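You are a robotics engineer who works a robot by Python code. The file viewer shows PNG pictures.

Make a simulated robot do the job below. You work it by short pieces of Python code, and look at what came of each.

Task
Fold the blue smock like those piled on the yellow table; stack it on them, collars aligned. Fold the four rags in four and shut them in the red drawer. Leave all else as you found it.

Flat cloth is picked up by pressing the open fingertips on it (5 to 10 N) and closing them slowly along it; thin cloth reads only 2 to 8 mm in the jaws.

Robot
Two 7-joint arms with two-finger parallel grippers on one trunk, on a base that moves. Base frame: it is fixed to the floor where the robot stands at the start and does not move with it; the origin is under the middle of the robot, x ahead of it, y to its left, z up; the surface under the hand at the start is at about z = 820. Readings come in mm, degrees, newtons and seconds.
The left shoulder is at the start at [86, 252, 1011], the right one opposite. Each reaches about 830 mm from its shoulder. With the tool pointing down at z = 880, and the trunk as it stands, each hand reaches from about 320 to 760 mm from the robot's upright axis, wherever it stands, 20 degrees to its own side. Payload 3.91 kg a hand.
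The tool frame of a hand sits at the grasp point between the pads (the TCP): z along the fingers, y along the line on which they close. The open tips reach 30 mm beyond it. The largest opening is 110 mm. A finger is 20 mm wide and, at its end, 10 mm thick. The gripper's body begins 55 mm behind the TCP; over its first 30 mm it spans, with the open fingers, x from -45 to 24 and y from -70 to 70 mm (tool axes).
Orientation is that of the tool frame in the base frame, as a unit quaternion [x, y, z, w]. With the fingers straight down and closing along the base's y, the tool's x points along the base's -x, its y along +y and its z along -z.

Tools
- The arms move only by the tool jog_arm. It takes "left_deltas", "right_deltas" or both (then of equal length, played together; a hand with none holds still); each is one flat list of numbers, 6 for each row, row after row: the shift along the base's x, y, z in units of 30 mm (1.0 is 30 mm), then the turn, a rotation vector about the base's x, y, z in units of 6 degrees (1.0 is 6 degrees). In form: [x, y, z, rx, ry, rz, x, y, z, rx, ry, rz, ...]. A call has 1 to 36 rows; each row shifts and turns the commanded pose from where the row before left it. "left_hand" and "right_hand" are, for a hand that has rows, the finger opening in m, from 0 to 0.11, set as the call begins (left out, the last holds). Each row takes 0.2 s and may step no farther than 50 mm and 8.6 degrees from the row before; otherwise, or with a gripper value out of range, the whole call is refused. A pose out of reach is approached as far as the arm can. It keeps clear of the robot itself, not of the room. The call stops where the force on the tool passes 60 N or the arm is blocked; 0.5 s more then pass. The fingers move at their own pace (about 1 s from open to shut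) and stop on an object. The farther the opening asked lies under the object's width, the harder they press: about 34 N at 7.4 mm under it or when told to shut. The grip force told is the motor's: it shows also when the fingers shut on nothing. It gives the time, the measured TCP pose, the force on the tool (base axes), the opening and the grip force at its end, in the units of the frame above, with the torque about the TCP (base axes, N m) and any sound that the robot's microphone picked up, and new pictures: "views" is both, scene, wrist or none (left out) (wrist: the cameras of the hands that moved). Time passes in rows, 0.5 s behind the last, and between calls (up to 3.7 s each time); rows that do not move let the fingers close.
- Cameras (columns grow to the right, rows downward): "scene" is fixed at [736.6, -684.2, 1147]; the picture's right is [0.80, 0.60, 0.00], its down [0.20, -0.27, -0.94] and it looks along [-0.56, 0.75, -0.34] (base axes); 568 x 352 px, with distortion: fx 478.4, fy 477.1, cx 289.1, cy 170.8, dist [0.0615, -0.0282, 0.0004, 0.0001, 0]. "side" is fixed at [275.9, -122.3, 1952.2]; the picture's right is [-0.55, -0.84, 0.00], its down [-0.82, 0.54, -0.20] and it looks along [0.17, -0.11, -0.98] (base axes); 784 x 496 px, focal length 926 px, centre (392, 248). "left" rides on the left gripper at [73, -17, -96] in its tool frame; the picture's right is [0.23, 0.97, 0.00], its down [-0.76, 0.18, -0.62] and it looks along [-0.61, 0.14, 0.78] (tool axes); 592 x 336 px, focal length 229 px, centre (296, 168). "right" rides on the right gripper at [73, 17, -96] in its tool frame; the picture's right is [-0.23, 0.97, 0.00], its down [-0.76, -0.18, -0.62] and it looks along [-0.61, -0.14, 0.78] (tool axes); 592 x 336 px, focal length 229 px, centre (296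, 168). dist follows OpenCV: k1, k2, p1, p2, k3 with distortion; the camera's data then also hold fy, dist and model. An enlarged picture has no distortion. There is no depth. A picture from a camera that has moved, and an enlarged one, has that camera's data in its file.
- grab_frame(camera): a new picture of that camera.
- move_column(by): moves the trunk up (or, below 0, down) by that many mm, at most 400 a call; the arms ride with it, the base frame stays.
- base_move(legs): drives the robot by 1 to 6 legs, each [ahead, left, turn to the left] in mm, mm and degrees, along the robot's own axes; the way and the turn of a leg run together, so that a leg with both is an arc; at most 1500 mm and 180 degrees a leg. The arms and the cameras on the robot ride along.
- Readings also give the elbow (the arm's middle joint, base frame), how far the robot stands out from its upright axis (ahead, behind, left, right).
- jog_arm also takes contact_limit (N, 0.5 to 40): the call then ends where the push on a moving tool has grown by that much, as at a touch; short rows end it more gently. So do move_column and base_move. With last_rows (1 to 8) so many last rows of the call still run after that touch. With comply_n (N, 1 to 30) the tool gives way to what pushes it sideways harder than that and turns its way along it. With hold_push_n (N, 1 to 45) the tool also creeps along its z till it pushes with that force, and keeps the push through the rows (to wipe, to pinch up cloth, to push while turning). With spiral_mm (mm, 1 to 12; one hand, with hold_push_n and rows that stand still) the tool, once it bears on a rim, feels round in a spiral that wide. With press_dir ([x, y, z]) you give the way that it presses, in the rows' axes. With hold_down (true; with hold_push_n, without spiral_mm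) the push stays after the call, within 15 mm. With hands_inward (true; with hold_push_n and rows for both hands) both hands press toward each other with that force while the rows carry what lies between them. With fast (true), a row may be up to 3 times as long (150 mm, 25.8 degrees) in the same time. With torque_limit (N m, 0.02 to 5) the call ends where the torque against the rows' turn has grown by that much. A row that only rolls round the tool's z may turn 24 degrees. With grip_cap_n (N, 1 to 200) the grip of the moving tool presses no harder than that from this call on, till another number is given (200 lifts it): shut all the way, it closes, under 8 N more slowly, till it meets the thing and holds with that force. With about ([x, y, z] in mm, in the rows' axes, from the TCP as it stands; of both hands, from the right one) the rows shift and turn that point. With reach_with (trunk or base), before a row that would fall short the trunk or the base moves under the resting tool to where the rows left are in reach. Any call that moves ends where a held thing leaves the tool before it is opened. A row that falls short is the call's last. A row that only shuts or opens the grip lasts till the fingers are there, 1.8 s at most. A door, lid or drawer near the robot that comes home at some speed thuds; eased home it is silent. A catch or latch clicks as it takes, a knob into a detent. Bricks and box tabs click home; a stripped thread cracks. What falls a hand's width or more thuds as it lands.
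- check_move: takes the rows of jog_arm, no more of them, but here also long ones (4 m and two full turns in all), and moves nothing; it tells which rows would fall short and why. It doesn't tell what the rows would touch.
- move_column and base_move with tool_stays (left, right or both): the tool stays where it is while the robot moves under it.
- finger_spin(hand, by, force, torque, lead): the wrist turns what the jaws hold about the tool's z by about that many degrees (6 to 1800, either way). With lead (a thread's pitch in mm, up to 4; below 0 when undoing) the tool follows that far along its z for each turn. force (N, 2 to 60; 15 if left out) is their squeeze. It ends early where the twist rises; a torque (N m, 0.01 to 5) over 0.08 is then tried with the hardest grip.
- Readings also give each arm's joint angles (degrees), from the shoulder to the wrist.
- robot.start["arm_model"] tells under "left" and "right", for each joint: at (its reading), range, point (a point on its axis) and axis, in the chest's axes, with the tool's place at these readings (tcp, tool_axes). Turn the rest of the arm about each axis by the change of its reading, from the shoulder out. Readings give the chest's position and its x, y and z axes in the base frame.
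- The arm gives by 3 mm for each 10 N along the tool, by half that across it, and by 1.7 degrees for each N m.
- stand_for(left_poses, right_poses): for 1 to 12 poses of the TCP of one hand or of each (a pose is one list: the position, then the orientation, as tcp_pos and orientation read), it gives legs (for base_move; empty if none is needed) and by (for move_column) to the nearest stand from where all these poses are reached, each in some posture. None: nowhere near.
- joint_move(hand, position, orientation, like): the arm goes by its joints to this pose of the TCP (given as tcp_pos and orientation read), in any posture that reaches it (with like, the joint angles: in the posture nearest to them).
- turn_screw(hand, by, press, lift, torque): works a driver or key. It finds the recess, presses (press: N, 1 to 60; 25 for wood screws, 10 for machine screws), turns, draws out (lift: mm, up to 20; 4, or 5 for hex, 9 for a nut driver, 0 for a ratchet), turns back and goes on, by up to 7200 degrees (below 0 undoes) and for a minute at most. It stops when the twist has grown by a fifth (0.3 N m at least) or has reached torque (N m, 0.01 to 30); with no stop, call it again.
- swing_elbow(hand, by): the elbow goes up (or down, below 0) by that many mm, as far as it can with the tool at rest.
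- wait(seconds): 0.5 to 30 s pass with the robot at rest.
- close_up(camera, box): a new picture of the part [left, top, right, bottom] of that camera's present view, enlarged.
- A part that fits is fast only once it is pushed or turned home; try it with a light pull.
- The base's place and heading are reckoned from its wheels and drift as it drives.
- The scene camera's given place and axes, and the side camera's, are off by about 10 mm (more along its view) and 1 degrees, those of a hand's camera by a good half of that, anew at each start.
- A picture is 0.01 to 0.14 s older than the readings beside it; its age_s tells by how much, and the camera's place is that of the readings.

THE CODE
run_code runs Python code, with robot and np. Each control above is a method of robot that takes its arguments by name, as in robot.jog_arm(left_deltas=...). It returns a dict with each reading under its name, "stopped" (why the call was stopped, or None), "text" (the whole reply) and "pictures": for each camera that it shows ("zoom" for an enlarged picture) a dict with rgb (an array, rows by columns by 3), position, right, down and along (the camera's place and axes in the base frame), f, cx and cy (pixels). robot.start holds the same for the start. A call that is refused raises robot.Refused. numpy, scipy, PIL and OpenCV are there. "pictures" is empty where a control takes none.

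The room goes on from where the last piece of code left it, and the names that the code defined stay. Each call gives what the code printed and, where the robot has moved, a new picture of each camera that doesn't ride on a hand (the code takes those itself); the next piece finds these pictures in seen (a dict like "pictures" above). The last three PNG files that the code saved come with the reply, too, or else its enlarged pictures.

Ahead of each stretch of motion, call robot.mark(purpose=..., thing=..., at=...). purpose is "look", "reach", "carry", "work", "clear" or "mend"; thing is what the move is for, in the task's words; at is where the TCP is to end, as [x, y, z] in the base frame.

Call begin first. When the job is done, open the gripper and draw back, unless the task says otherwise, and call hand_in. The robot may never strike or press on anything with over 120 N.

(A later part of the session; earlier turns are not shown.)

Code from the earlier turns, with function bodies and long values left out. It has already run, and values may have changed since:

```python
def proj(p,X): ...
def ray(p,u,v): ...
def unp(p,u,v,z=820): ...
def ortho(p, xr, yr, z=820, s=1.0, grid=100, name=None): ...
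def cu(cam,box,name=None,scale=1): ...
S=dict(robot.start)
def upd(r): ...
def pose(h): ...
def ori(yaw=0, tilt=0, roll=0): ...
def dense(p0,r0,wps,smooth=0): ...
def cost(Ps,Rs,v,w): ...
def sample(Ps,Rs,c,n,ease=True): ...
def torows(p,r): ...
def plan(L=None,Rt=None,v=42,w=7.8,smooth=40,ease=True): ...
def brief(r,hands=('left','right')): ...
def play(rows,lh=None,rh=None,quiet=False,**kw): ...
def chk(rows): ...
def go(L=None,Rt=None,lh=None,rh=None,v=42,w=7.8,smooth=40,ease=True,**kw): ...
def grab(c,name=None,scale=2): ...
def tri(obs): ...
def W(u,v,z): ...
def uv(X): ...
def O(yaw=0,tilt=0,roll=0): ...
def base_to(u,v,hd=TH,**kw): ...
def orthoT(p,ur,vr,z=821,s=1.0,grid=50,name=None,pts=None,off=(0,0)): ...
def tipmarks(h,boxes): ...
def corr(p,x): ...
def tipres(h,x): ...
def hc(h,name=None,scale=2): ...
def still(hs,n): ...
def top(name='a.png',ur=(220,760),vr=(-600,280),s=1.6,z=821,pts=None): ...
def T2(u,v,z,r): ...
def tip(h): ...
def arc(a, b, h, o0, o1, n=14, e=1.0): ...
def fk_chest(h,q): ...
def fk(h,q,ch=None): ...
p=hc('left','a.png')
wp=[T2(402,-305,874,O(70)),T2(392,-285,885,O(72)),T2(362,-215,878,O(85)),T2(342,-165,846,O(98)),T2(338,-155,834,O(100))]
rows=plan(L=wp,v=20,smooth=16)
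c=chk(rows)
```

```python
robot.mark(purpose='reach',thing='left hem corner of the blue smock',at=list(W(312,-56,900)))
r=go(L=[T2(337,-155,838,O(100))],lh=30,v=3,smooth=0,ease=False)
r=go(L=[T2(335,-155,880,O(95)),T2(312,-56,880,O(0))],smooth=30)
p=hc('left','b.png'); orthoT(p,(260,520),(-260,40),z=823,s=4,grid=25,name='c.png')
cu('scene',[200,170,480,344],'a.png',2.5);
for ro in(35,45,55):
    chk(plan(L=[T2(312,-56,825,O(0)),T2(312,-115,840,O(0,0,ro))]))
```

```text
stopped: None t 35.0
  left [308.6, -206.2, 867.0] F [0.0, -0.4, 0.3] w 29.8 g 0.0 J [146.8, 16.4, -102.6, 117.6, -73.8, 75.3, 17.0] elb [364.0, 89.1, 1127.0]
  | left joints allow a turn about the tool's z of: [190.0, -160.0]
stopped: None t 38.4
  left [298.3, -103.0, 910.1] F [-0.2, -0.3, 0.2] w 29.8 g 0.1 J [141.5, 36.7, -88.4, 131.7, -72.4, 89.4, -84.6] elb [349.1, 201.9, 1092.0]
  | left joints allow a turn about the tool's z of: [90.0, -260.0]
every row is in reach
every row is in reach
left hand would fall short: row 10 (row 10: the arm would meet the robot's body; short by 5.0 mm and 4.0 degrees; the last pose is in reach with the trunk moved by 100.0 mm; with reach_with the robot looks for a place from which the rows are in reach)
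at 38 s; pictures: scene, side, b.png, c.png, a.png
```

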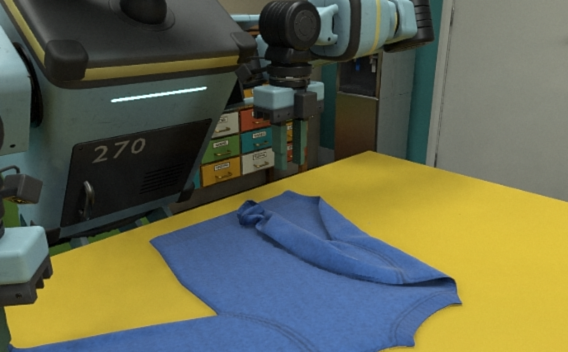

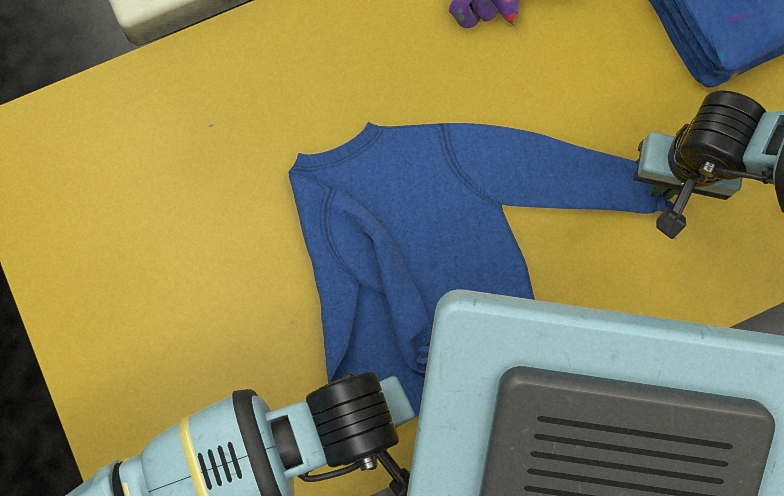

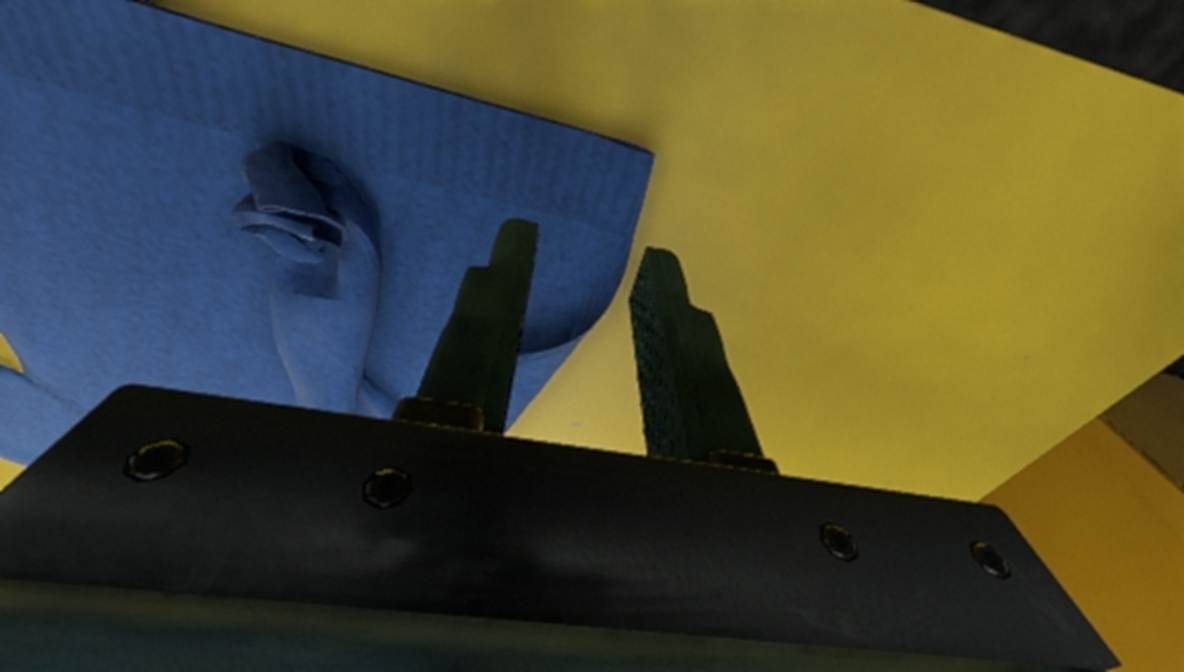

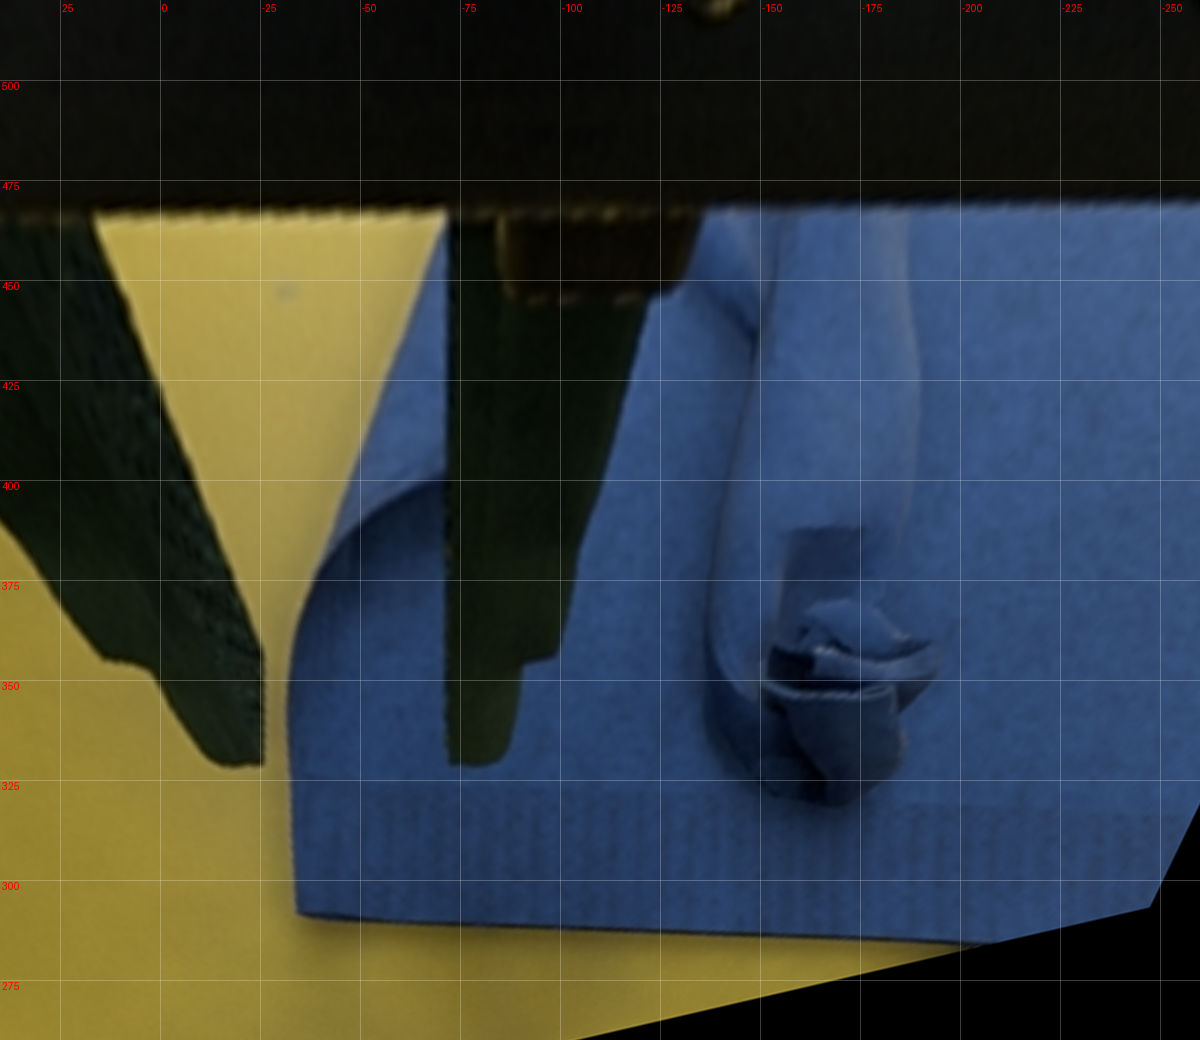

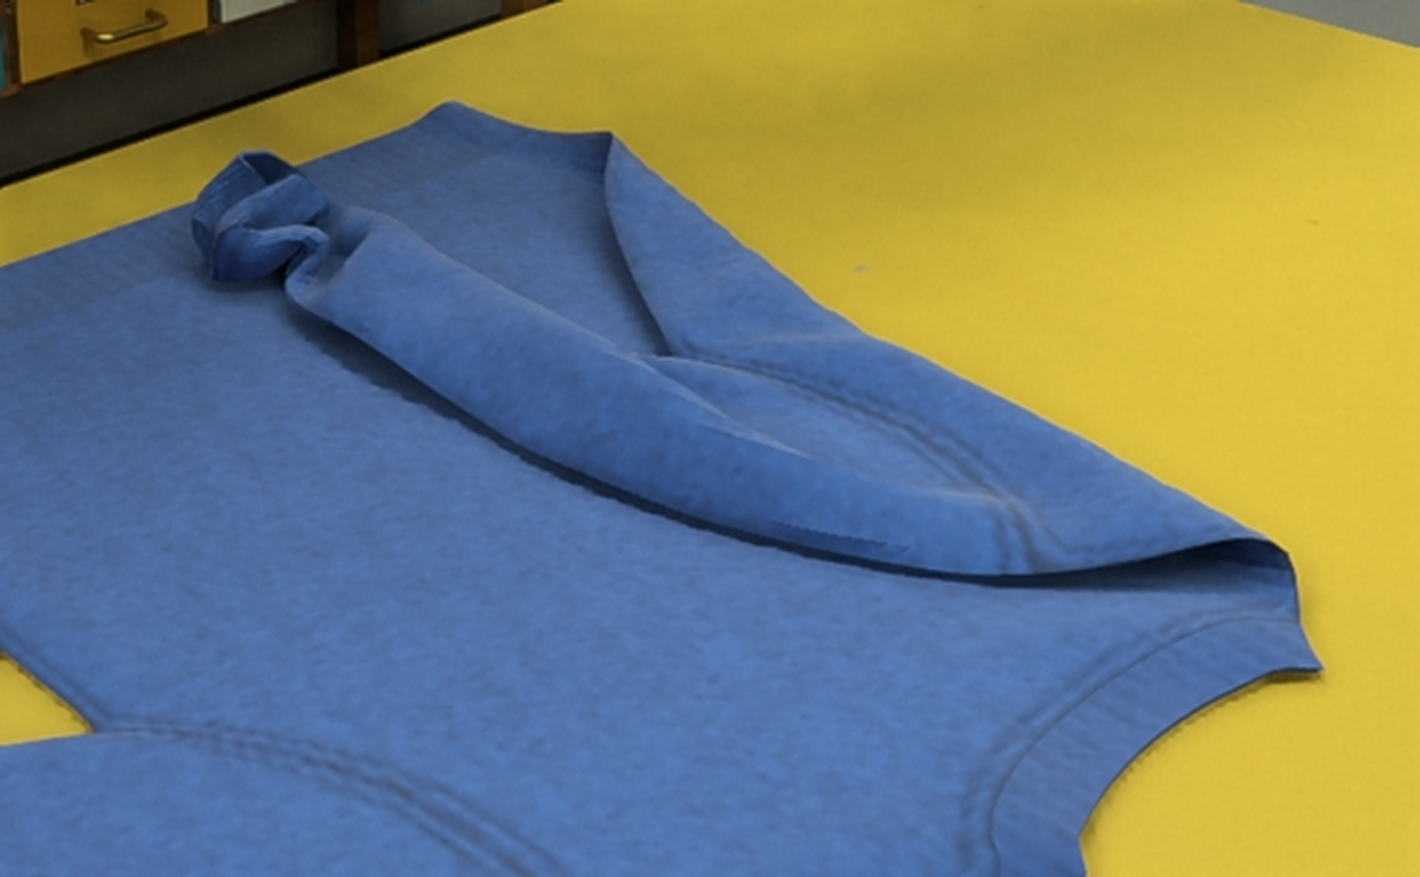

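```python
def press(hs,n=7,f=7):
    return play(still(hs,n),hold_push_n=f)
def shut(shift,f=7,n=5):
    rows={h:np.tile(np.r_[(W(*d,0))/30/n,0,0,0],(n,1)) for h,d in shift.items()}
    return play(rows,lh=0 if 'left' in rows else None,rh=0 if 'right' in rows else None,hold_push_n=f)
r=go(L=[T2(307,-48,850,O(0)),T2(307,-48,824,O(0))],v=25)
robot.mark(purpose='work',thing='fold the lower left side of the blue smock',at=list(W(307,-135,860)))
r=press(['left'],5)
r=shut({'left':(0,-10)})
hc('left','b.png'); cu('scene',[200,170,400,294],'a.png',2);
```

```text
stopped: None t 39.6
  left [296.3, -96.0, 853.5] F [-0.1, -0.2, 0.2] w 29.8 g 0.0 J [135.9, 37.7, -94.3, 135.2, -82.3, 85.7, -82.7] elb [353.1, 205.9, 1063.0]
  | left joints allow a turn about the tool's z of: [90.0, -260.0]
stopped: None t 40.8
  left [296.2, -95.8, 850.8] F [0.0, 0.2, 7.7] w 29.8 g 0.2 J [135.5, 37.9, -94.5, 135.4, -83.0, 85.4, -82.6] elb [353.1, 207.1, 1061.1]
  | left joints allow a turn about the tool's z of: [90.0, -260.0]
stopped: None t 42.2
  left [294.5, -105.6, 850.9] F [0.0, 1.2, 4.9] w 3.6 g 33.9 J [135.4, 35.6, -94.2, 134.4, -82.9, 85.6, -81.4] elb [358.0, 194.8, 1061.0]
  | left joints allow a turn about the tool's z of: [90.0, -260.0]
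at 42 s; pictures: scene, side, b.png, a.png
```

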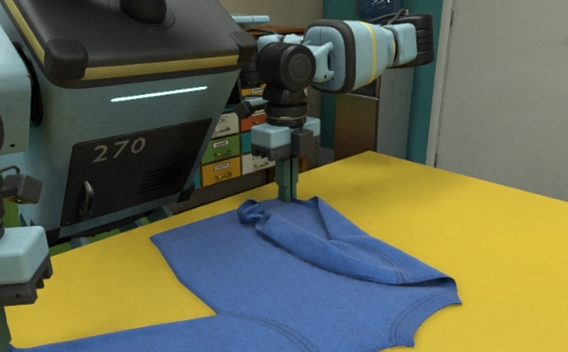

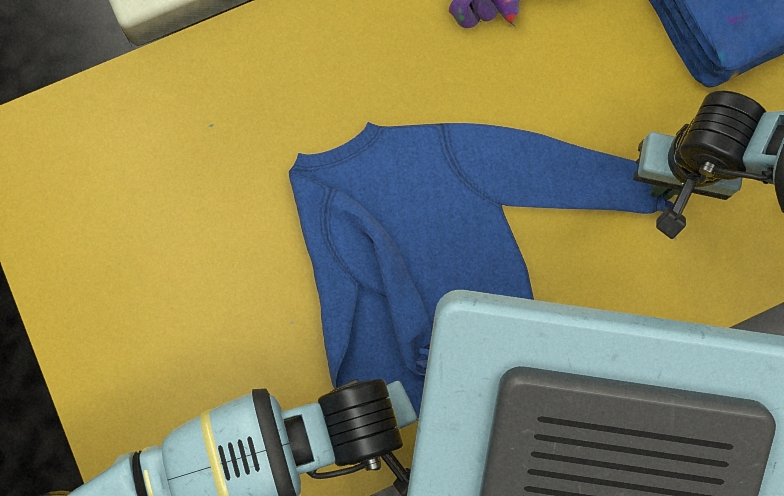

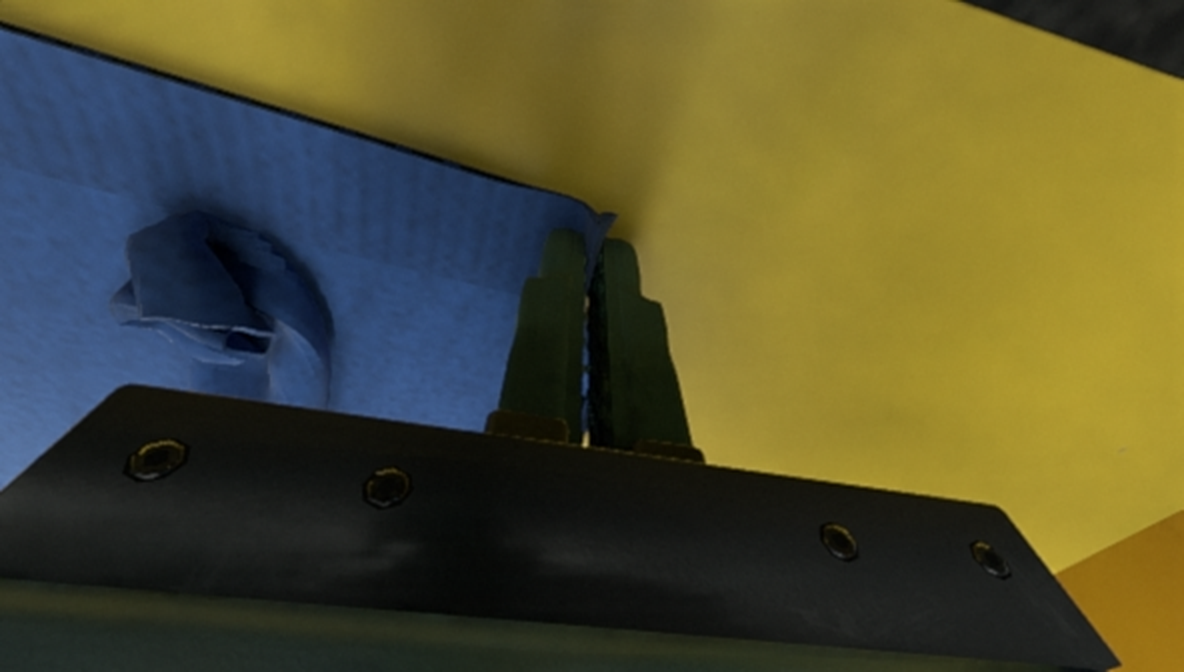

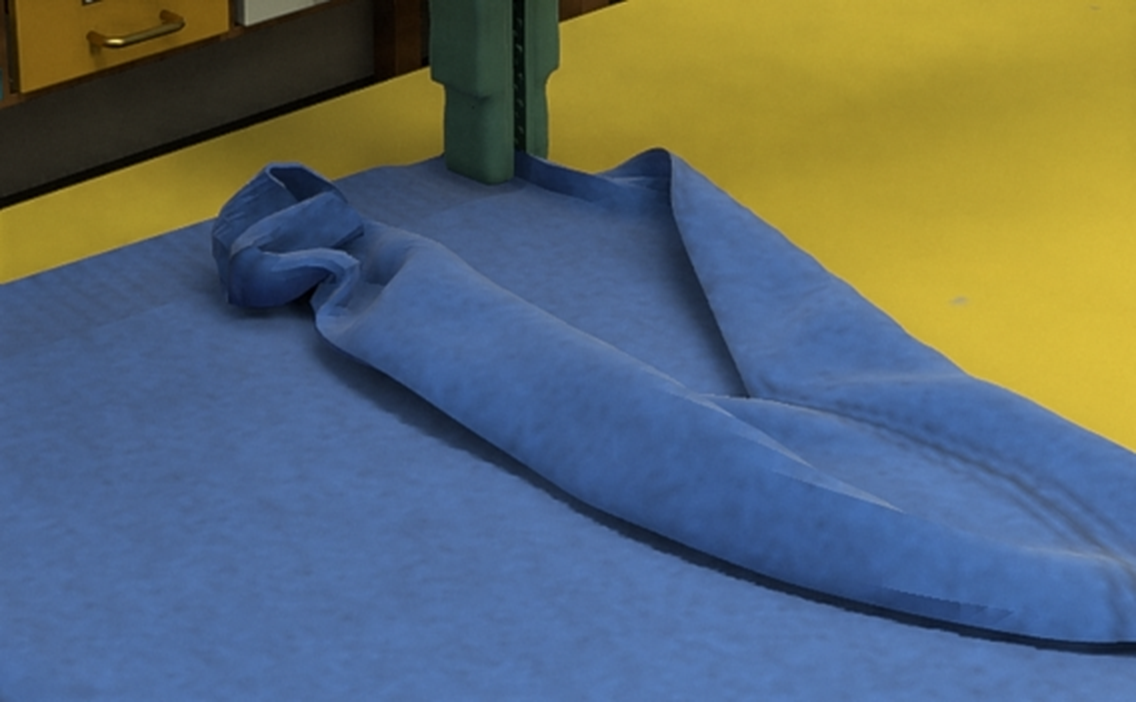

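```python
wp=arc(tip('left'),(303,-126,838),26,(0,0,0),(0,0,45),n=10)
rows=plan(L=wp,v=14,w=6,smooth=0); c=chk(rows)
if 'every row' in c['text']:
    r=play(rows); hc('left','b.png'); top(ur=(250,700),vr=(-400,50),s=2.5); cu('scene',[200,150,480,324],'c.png',2);
```

```text
every row is in reach
stopped: None t 44.6
  left [275.5, -193.4, 857.2] F [-0.1, -0.2, 0.1] w 3.4 g 34.0 J [146.6, -9.9, -110.3, 102.0, -61.8, 107.4, -76.7] elb [338.0, -58.8, 1119.9]
  | left joints allow a turn about the tool's z of: [100.0, 0.0]
at 45 s; pictures: scene, side, b.png, a.png, c.png
```

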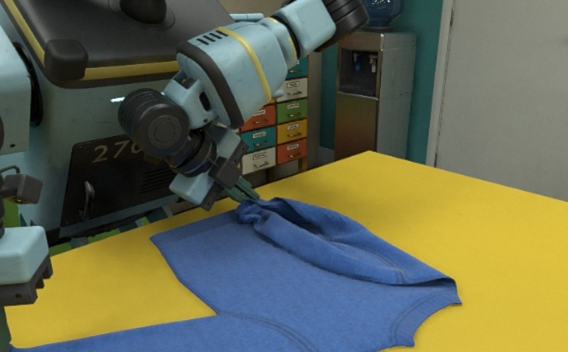

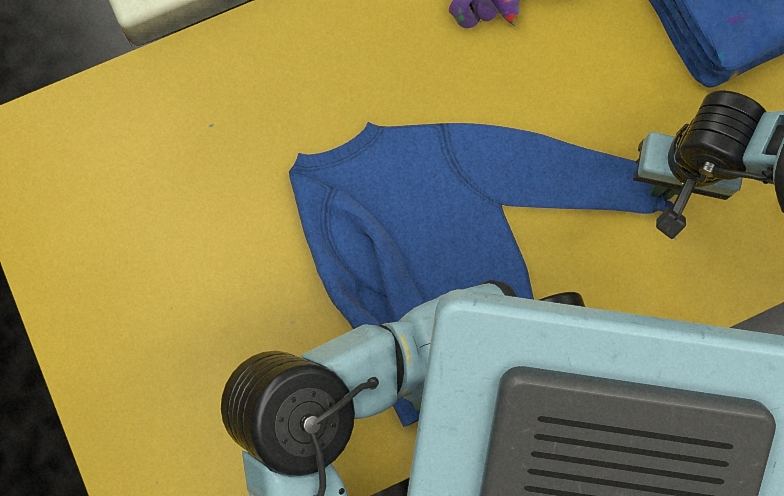

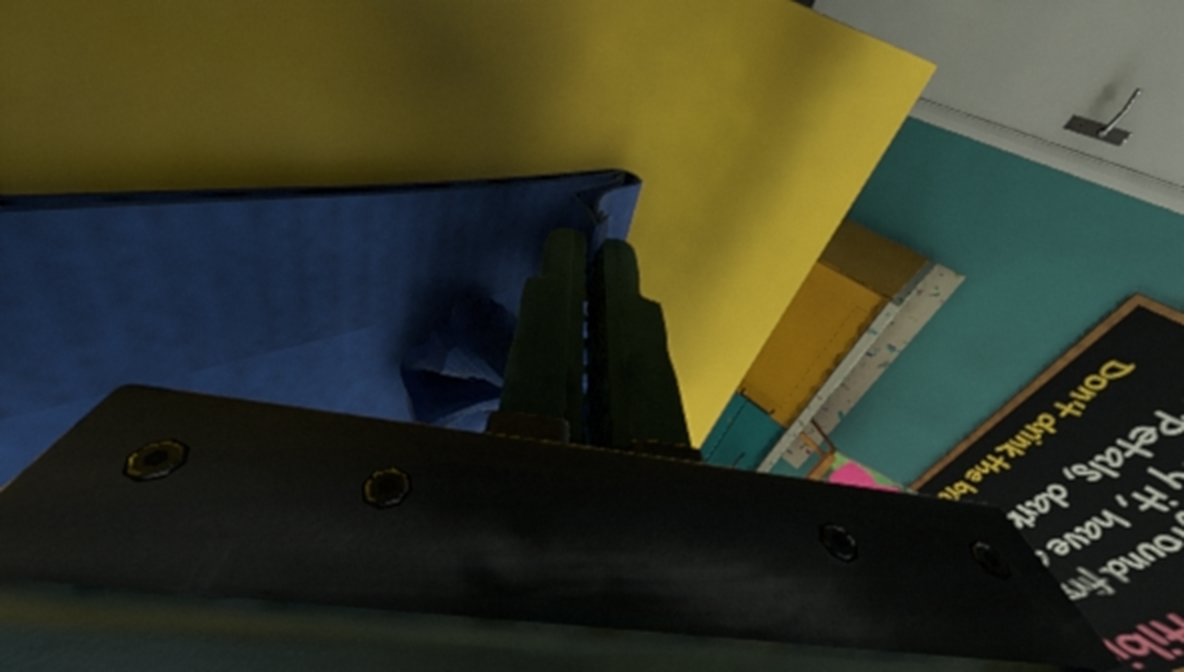

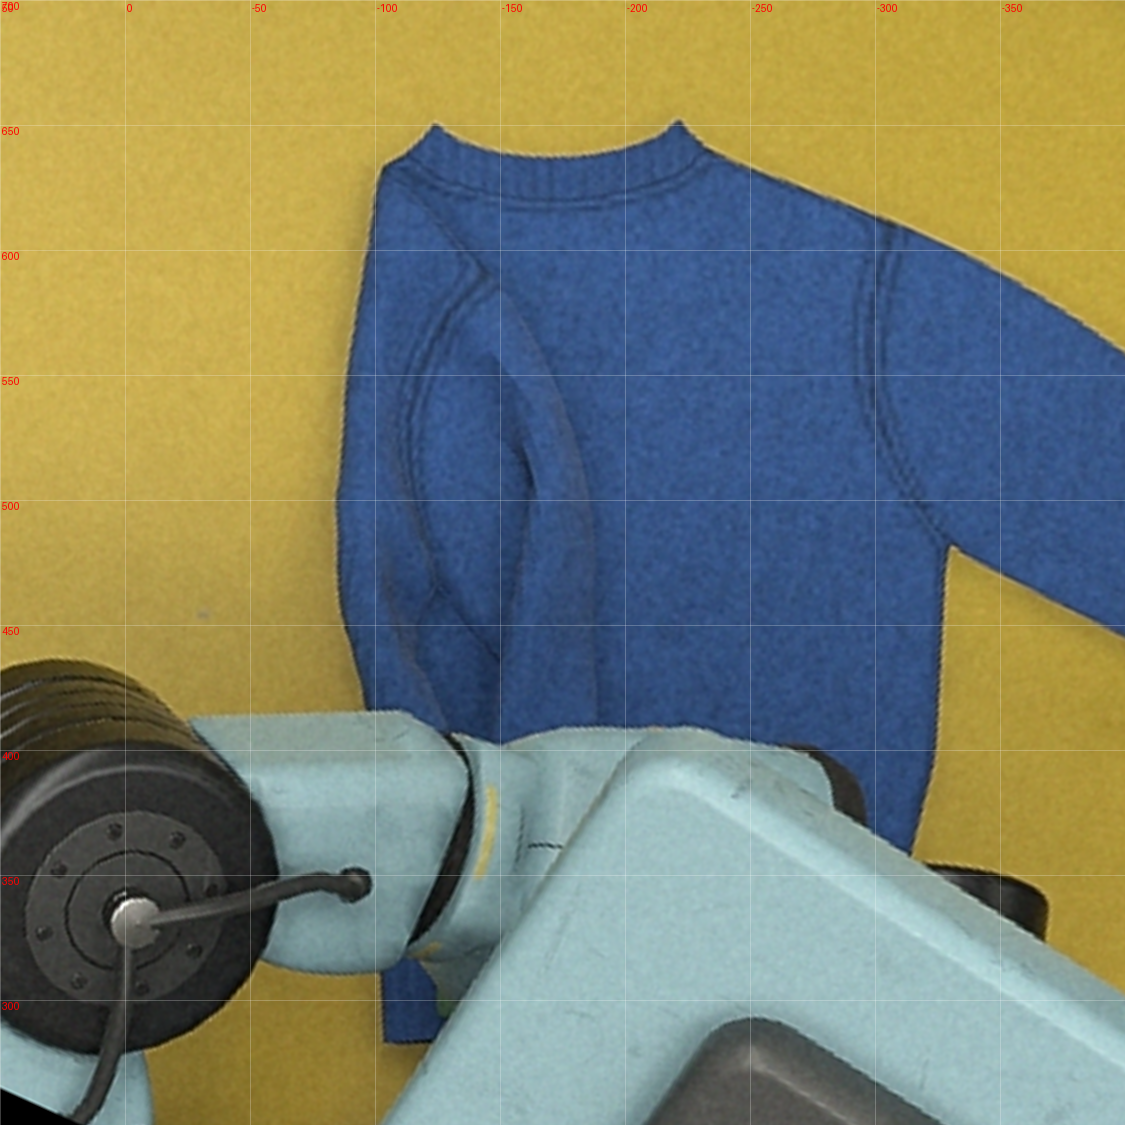

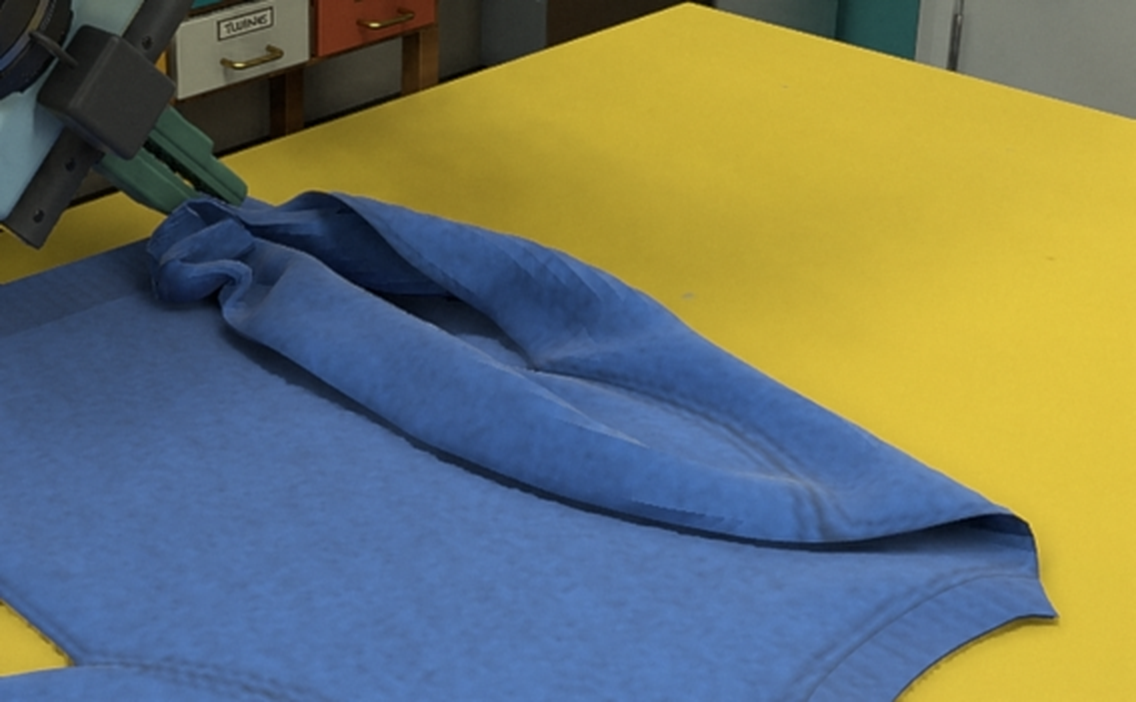

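```python
robot.mark(purpose='clear',thing='left flap of the blue smock',at=list(W(330,-60,940)))
r=go(L=[T2(303,-130,836,O(0,0,42)),T2(301,-152,837,O(0,0,32))],lh=14,v=7,w=3,smooth=0,ease=False)
r=go(L=[T2(298,-165,870,O(0,0,22)),T2(320,-110,915,O(0,0,0)),T2(350,-20,920,O(0))],smooth=30)
top(ur=(250,700),vr=(-400,50),s=2.5); cu('scene',[200,150,480,324],'c.png',2); hc('left','b.png');
```

```text
stopped: None t 46.3
  left [271.8, -213.0, 862.9] F [-0.4, -0.3, 0.0] w 14.3 g 0.0 J [146.3, -5.2, -104.7, 105.0, -64.8, 100.4, -76.2] elb [346.1, -34.8, 1124.1]
  | left joints allow a turn about the tool's z of: [100.0, -100.0]
stopped: None t 48.3
  left [341.7, -73.5, 949.6] F [-0.3, -0.2, 0.2] w 14.3 g 0.2 J [147.3, 42.7, -90.0, 124.9, -67.9, 92.4, -97.0] elb [326.0, 235.0, 1112.8]
  | left joints allow a turn about the tool's z of: [80.0, -270.0]
at 48 s; pictures: scene, side, a.png, c.png, b.png
```

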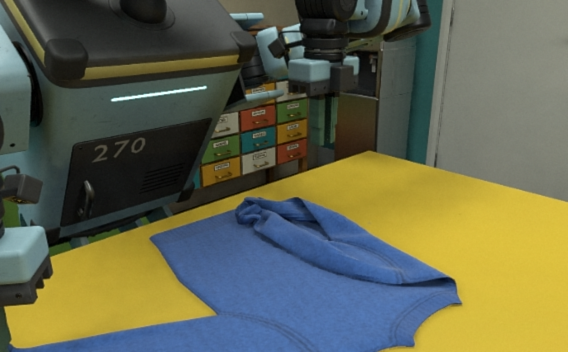

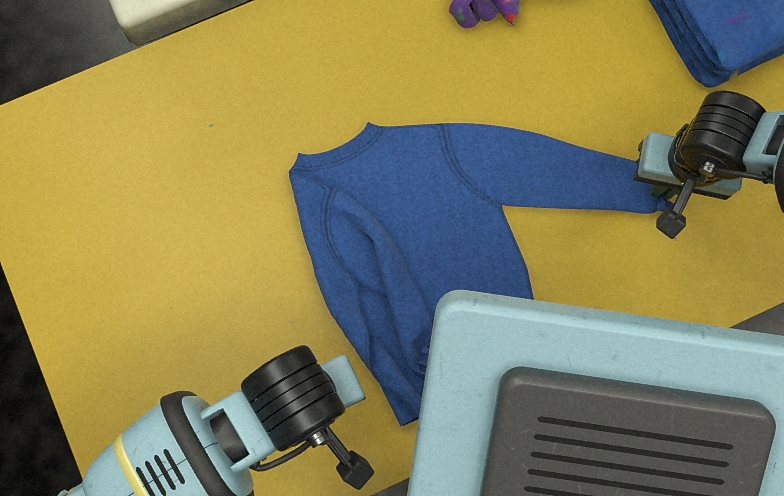

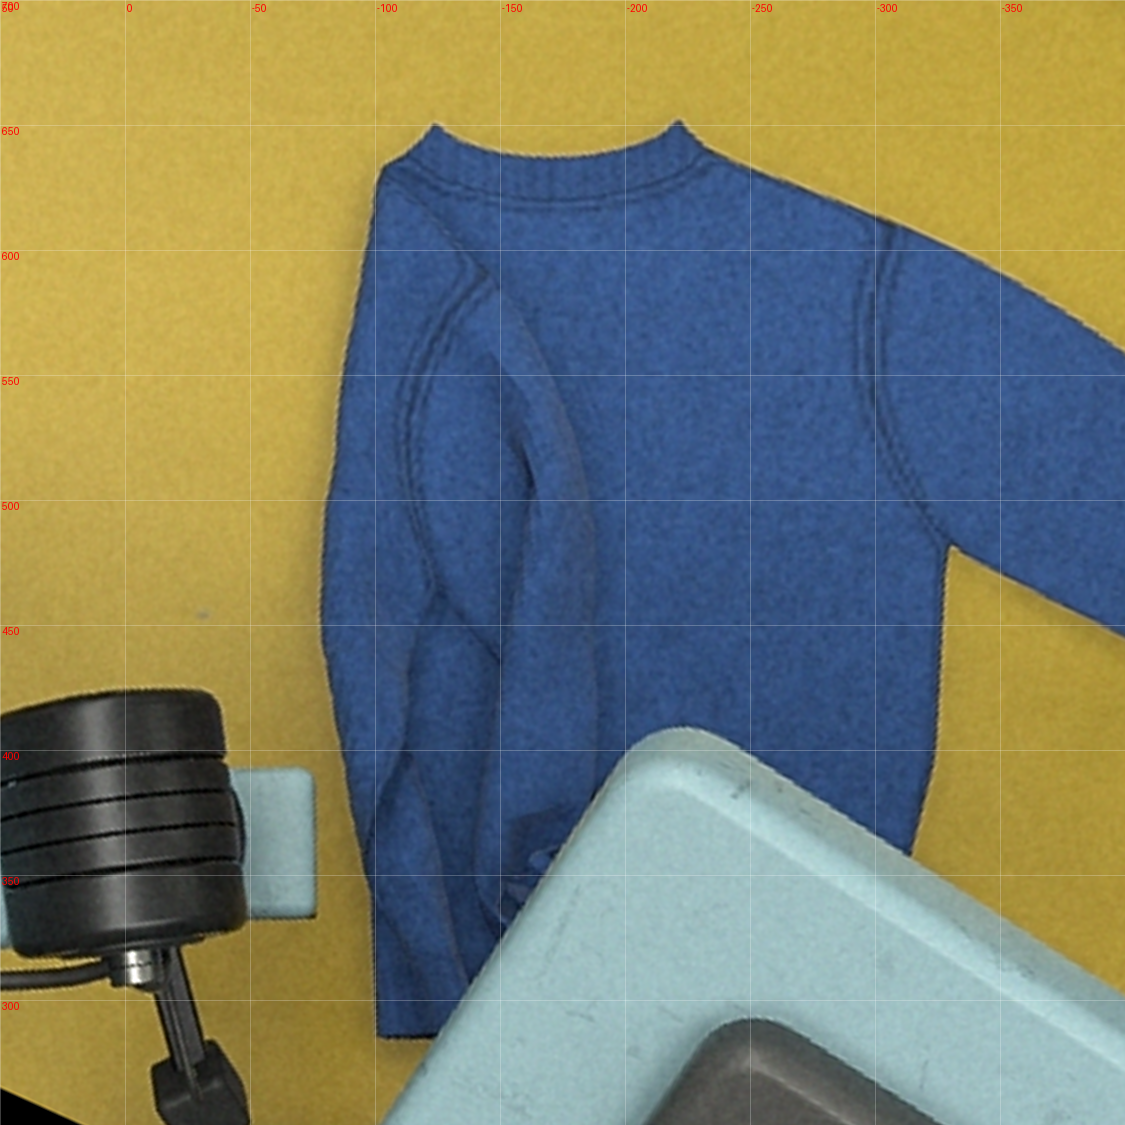

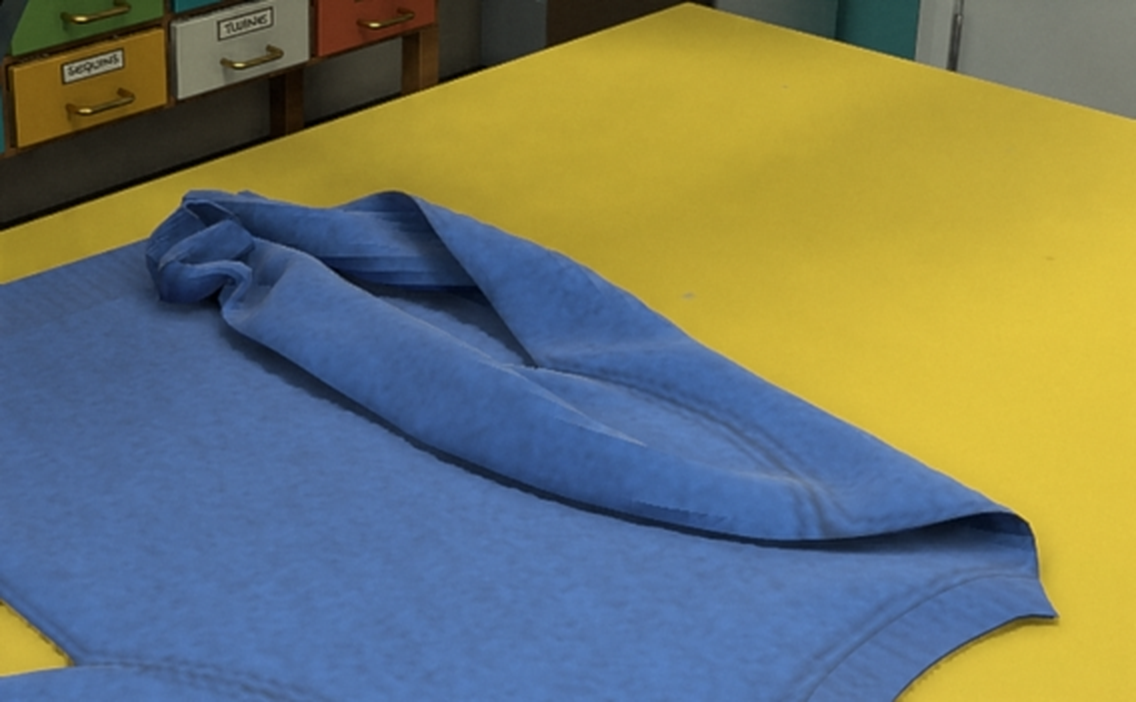

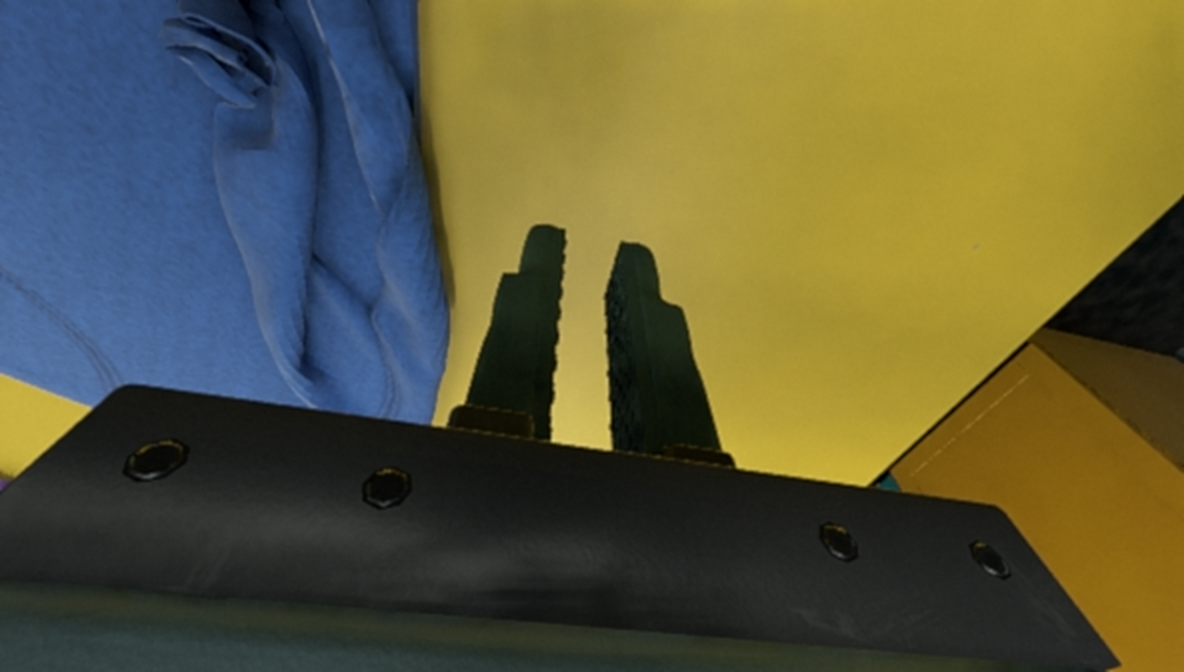

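```python
robot.mark(purpose='work',thing='fold the right side of the blue smock',at=S['right_tcp_pos'])
r=go(Rt=[T2(418,-510,845,O(-35))],v=15)
r=upd(robot.base_move(legs=[[0,0,32]],tool_stays='right')); brief(r); print(r['robot x, y, heading'])
```

```text
stopped: None t 49.1
  right [332.7, -569.2, 872.3] F [0.2, 0.1, -0.2] w 3.8 g 8.1 J [3.6, 134.0, 21.0, 115.2, -60.9, 60.3, -107.6] elb [79.1, -677.2, 1201.0]
  | right joints allow a turn about the tool's z of: [290.0, -70.0]
stopped: None t 54.1
  left [230.9, 135.5, 949.2] F [0.0, -0.2, 0.2] w 14.3 g 0.0 J [147.2, 42.6, -90.1, 124.9, -68.0, 92.4, -96.9] elb [52.0, 387.1, 1112.9]
  right [335.5, -566.5, 871.6] F [0.4, 0.3, -0.3] w 3.8 g 8.5 J [72.3, 140.2, -60.9, 132.2, -65.5, 58.4, -118.1] elb [73.1, -626.0, 1211.9]
[-71.3, -160.0, 23.5]
at 54 s; pictures: scene, side
```

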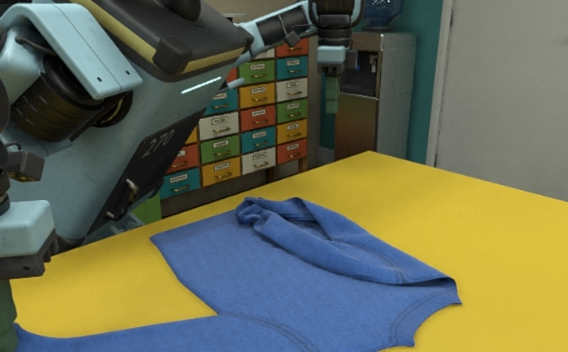

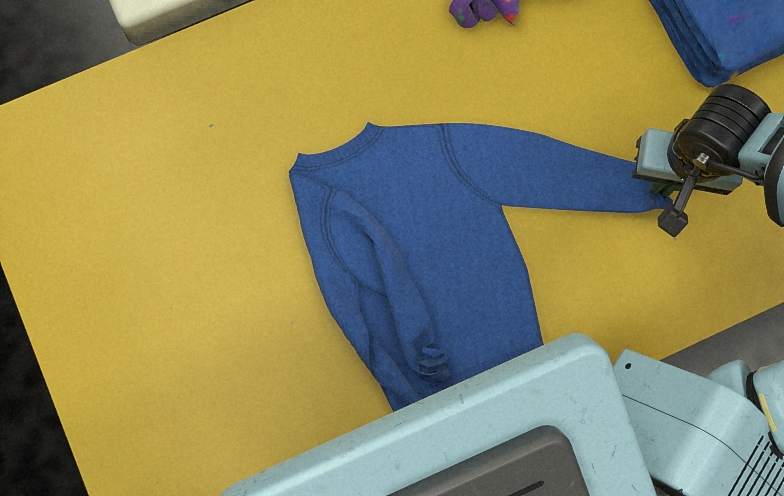

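```python
a=tip('right'); print(a)
wp=[T2(418,-470,905,O(-25)),T2(415,-400,960,O(-10)),T2(412,-310,985,O(5)),T2(410,-220,975,O(20)),T2(410,-130,935,O(30)),T2(410,-60,882,O(35))]
rows=plan(Rt=wp,v=30,smooth=60); c=chk(rows)
wp2=wp+[T2(418,-30,878,O(40)),T2(400,-60,890,O(45)),T2(365,-140,885,O(55)),T2(335,-205,838,O(65))]
chk(plan(Rt=wp2,v=40))
if 'every row' in c['text']:
    r=play(rows); top(ur=(250,700),vr=(-400,50),s=2.5)
```

```text
[ 419.94 -506.97  841.6 ]
every row is in reach
right hand would fall short: row 19, 20 (row 19: joint 4 at its end (1 is at the shoulder); short by 16.0 mm and 2.0 degrees; the last pose is in reach with the trunk moved by 150.0 mm; with reach_with the robot looks for a place from which the rows are in reach)
stopped: None t 58.7
  right [395.5, -123.7, 911.5] F [0.3, 0.0, -0.3] w 3.8 g 8.0 J [-21.3, 143.4, 66.3, 117.0, -66.8, 76.5, -110.9] elb [395.2, -427.0, 1161.1]
  | right joints allow a turn about the tool's z of: [280.0, -60.0]
at 59 s; pictures: scene, side, a.png
```

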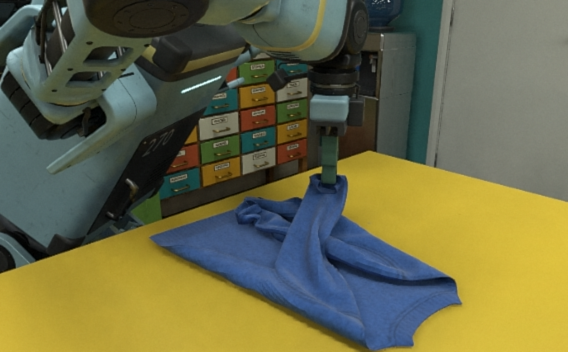

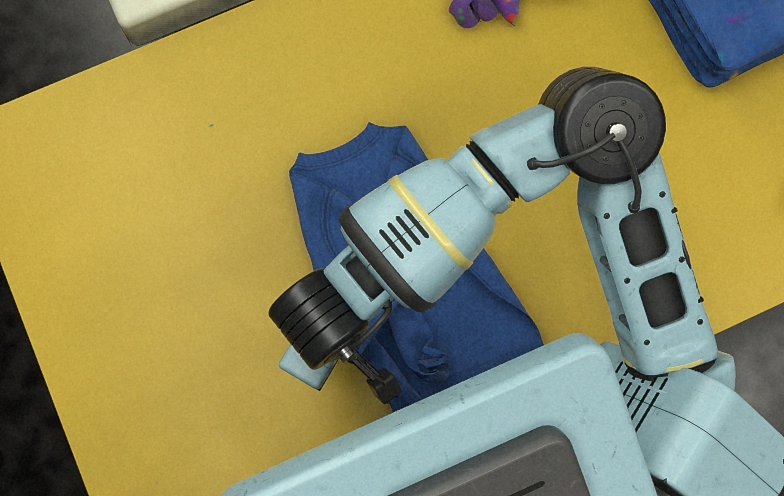

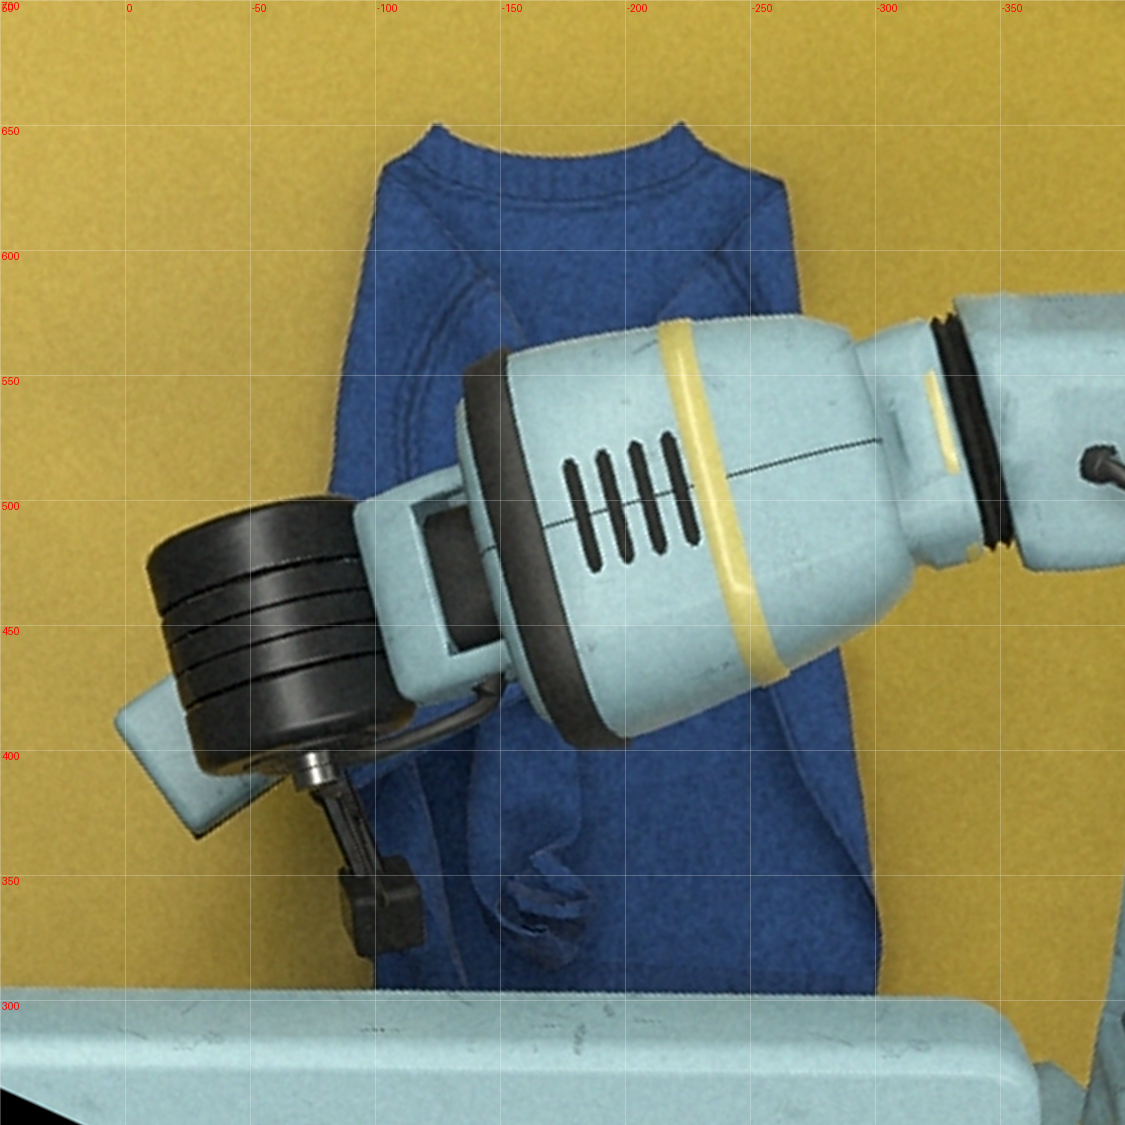

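```python
w1=[T2(435,0,876,O(35,0,0))]
chk(plan(Rt=w1,v=20))
w1b=[T2(435,0,876,O(35,0,18))]
chk(plan(Rt=w1b,v=20))
for end in [T2(340,-205,838,O(60,-12,-5)),T2(345,-205,838,O(45,-15,-5)),T2(345,-205,838,O(45,0,-15))]:
    chk(plan(Rt=w1b+[T2(410,-50,895,O(40,0,10)),T2(370,-140,888,O(45,-5,0)),end],v=30))
```

```text
right hand would fall short: row 4, 5 (row 4: joint 2 at its end (1 is at the shoulder); short by 11.0 mm and 0.0 degrees; another posture of the arm reaches the last pose; with reach_with the robot looks for a place from which the rows are in reach)
every row is in reach
every row is in reach
every row is in reach
right hand would fall short: row 10, 11 (row 10: joint 4 at its end (1 is at the shoulder); short by 10.0 mm and 2.0 degrees; the last pose is in reach with the trunk moved by 150.0 mm; with reach_with the robot looks for a place from which the rows are in reach)
at 59 s; pictures: scene, side
```

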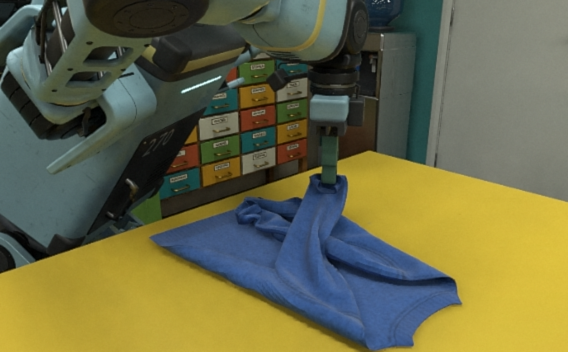

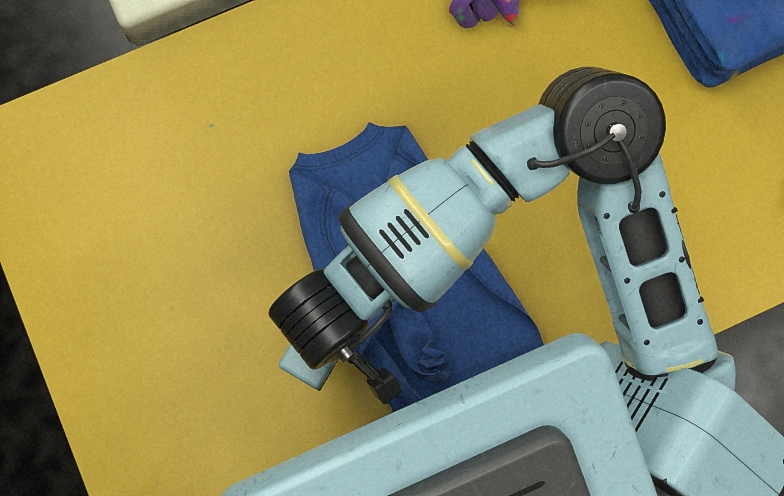

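```python
r=go(Rt=w1b,v=18); top(ur=(250,700),vr=(-400,50),s=2.5)
sc=grab('scene'); 
def scx(name='b.png',box=[130,160,480,352],k=2.4): return cu('scene',box,name,k)
scx();
```

```text
stopped: None t 60.2
  right [433.5, -76.3, 905.4] F [0.1, 0.4, -0.1] w 3.8 g 7.9 J [-29.7, 141.2, 70.1, 106.8, -62.7, 66.0, -122.3] elb [410.9, -431.0, 1122.9]
  | right joints allow a turn about the tool's z of: [300.0, -50.0]
at 60 s; pictures: scene, side, a.png, b.png
```

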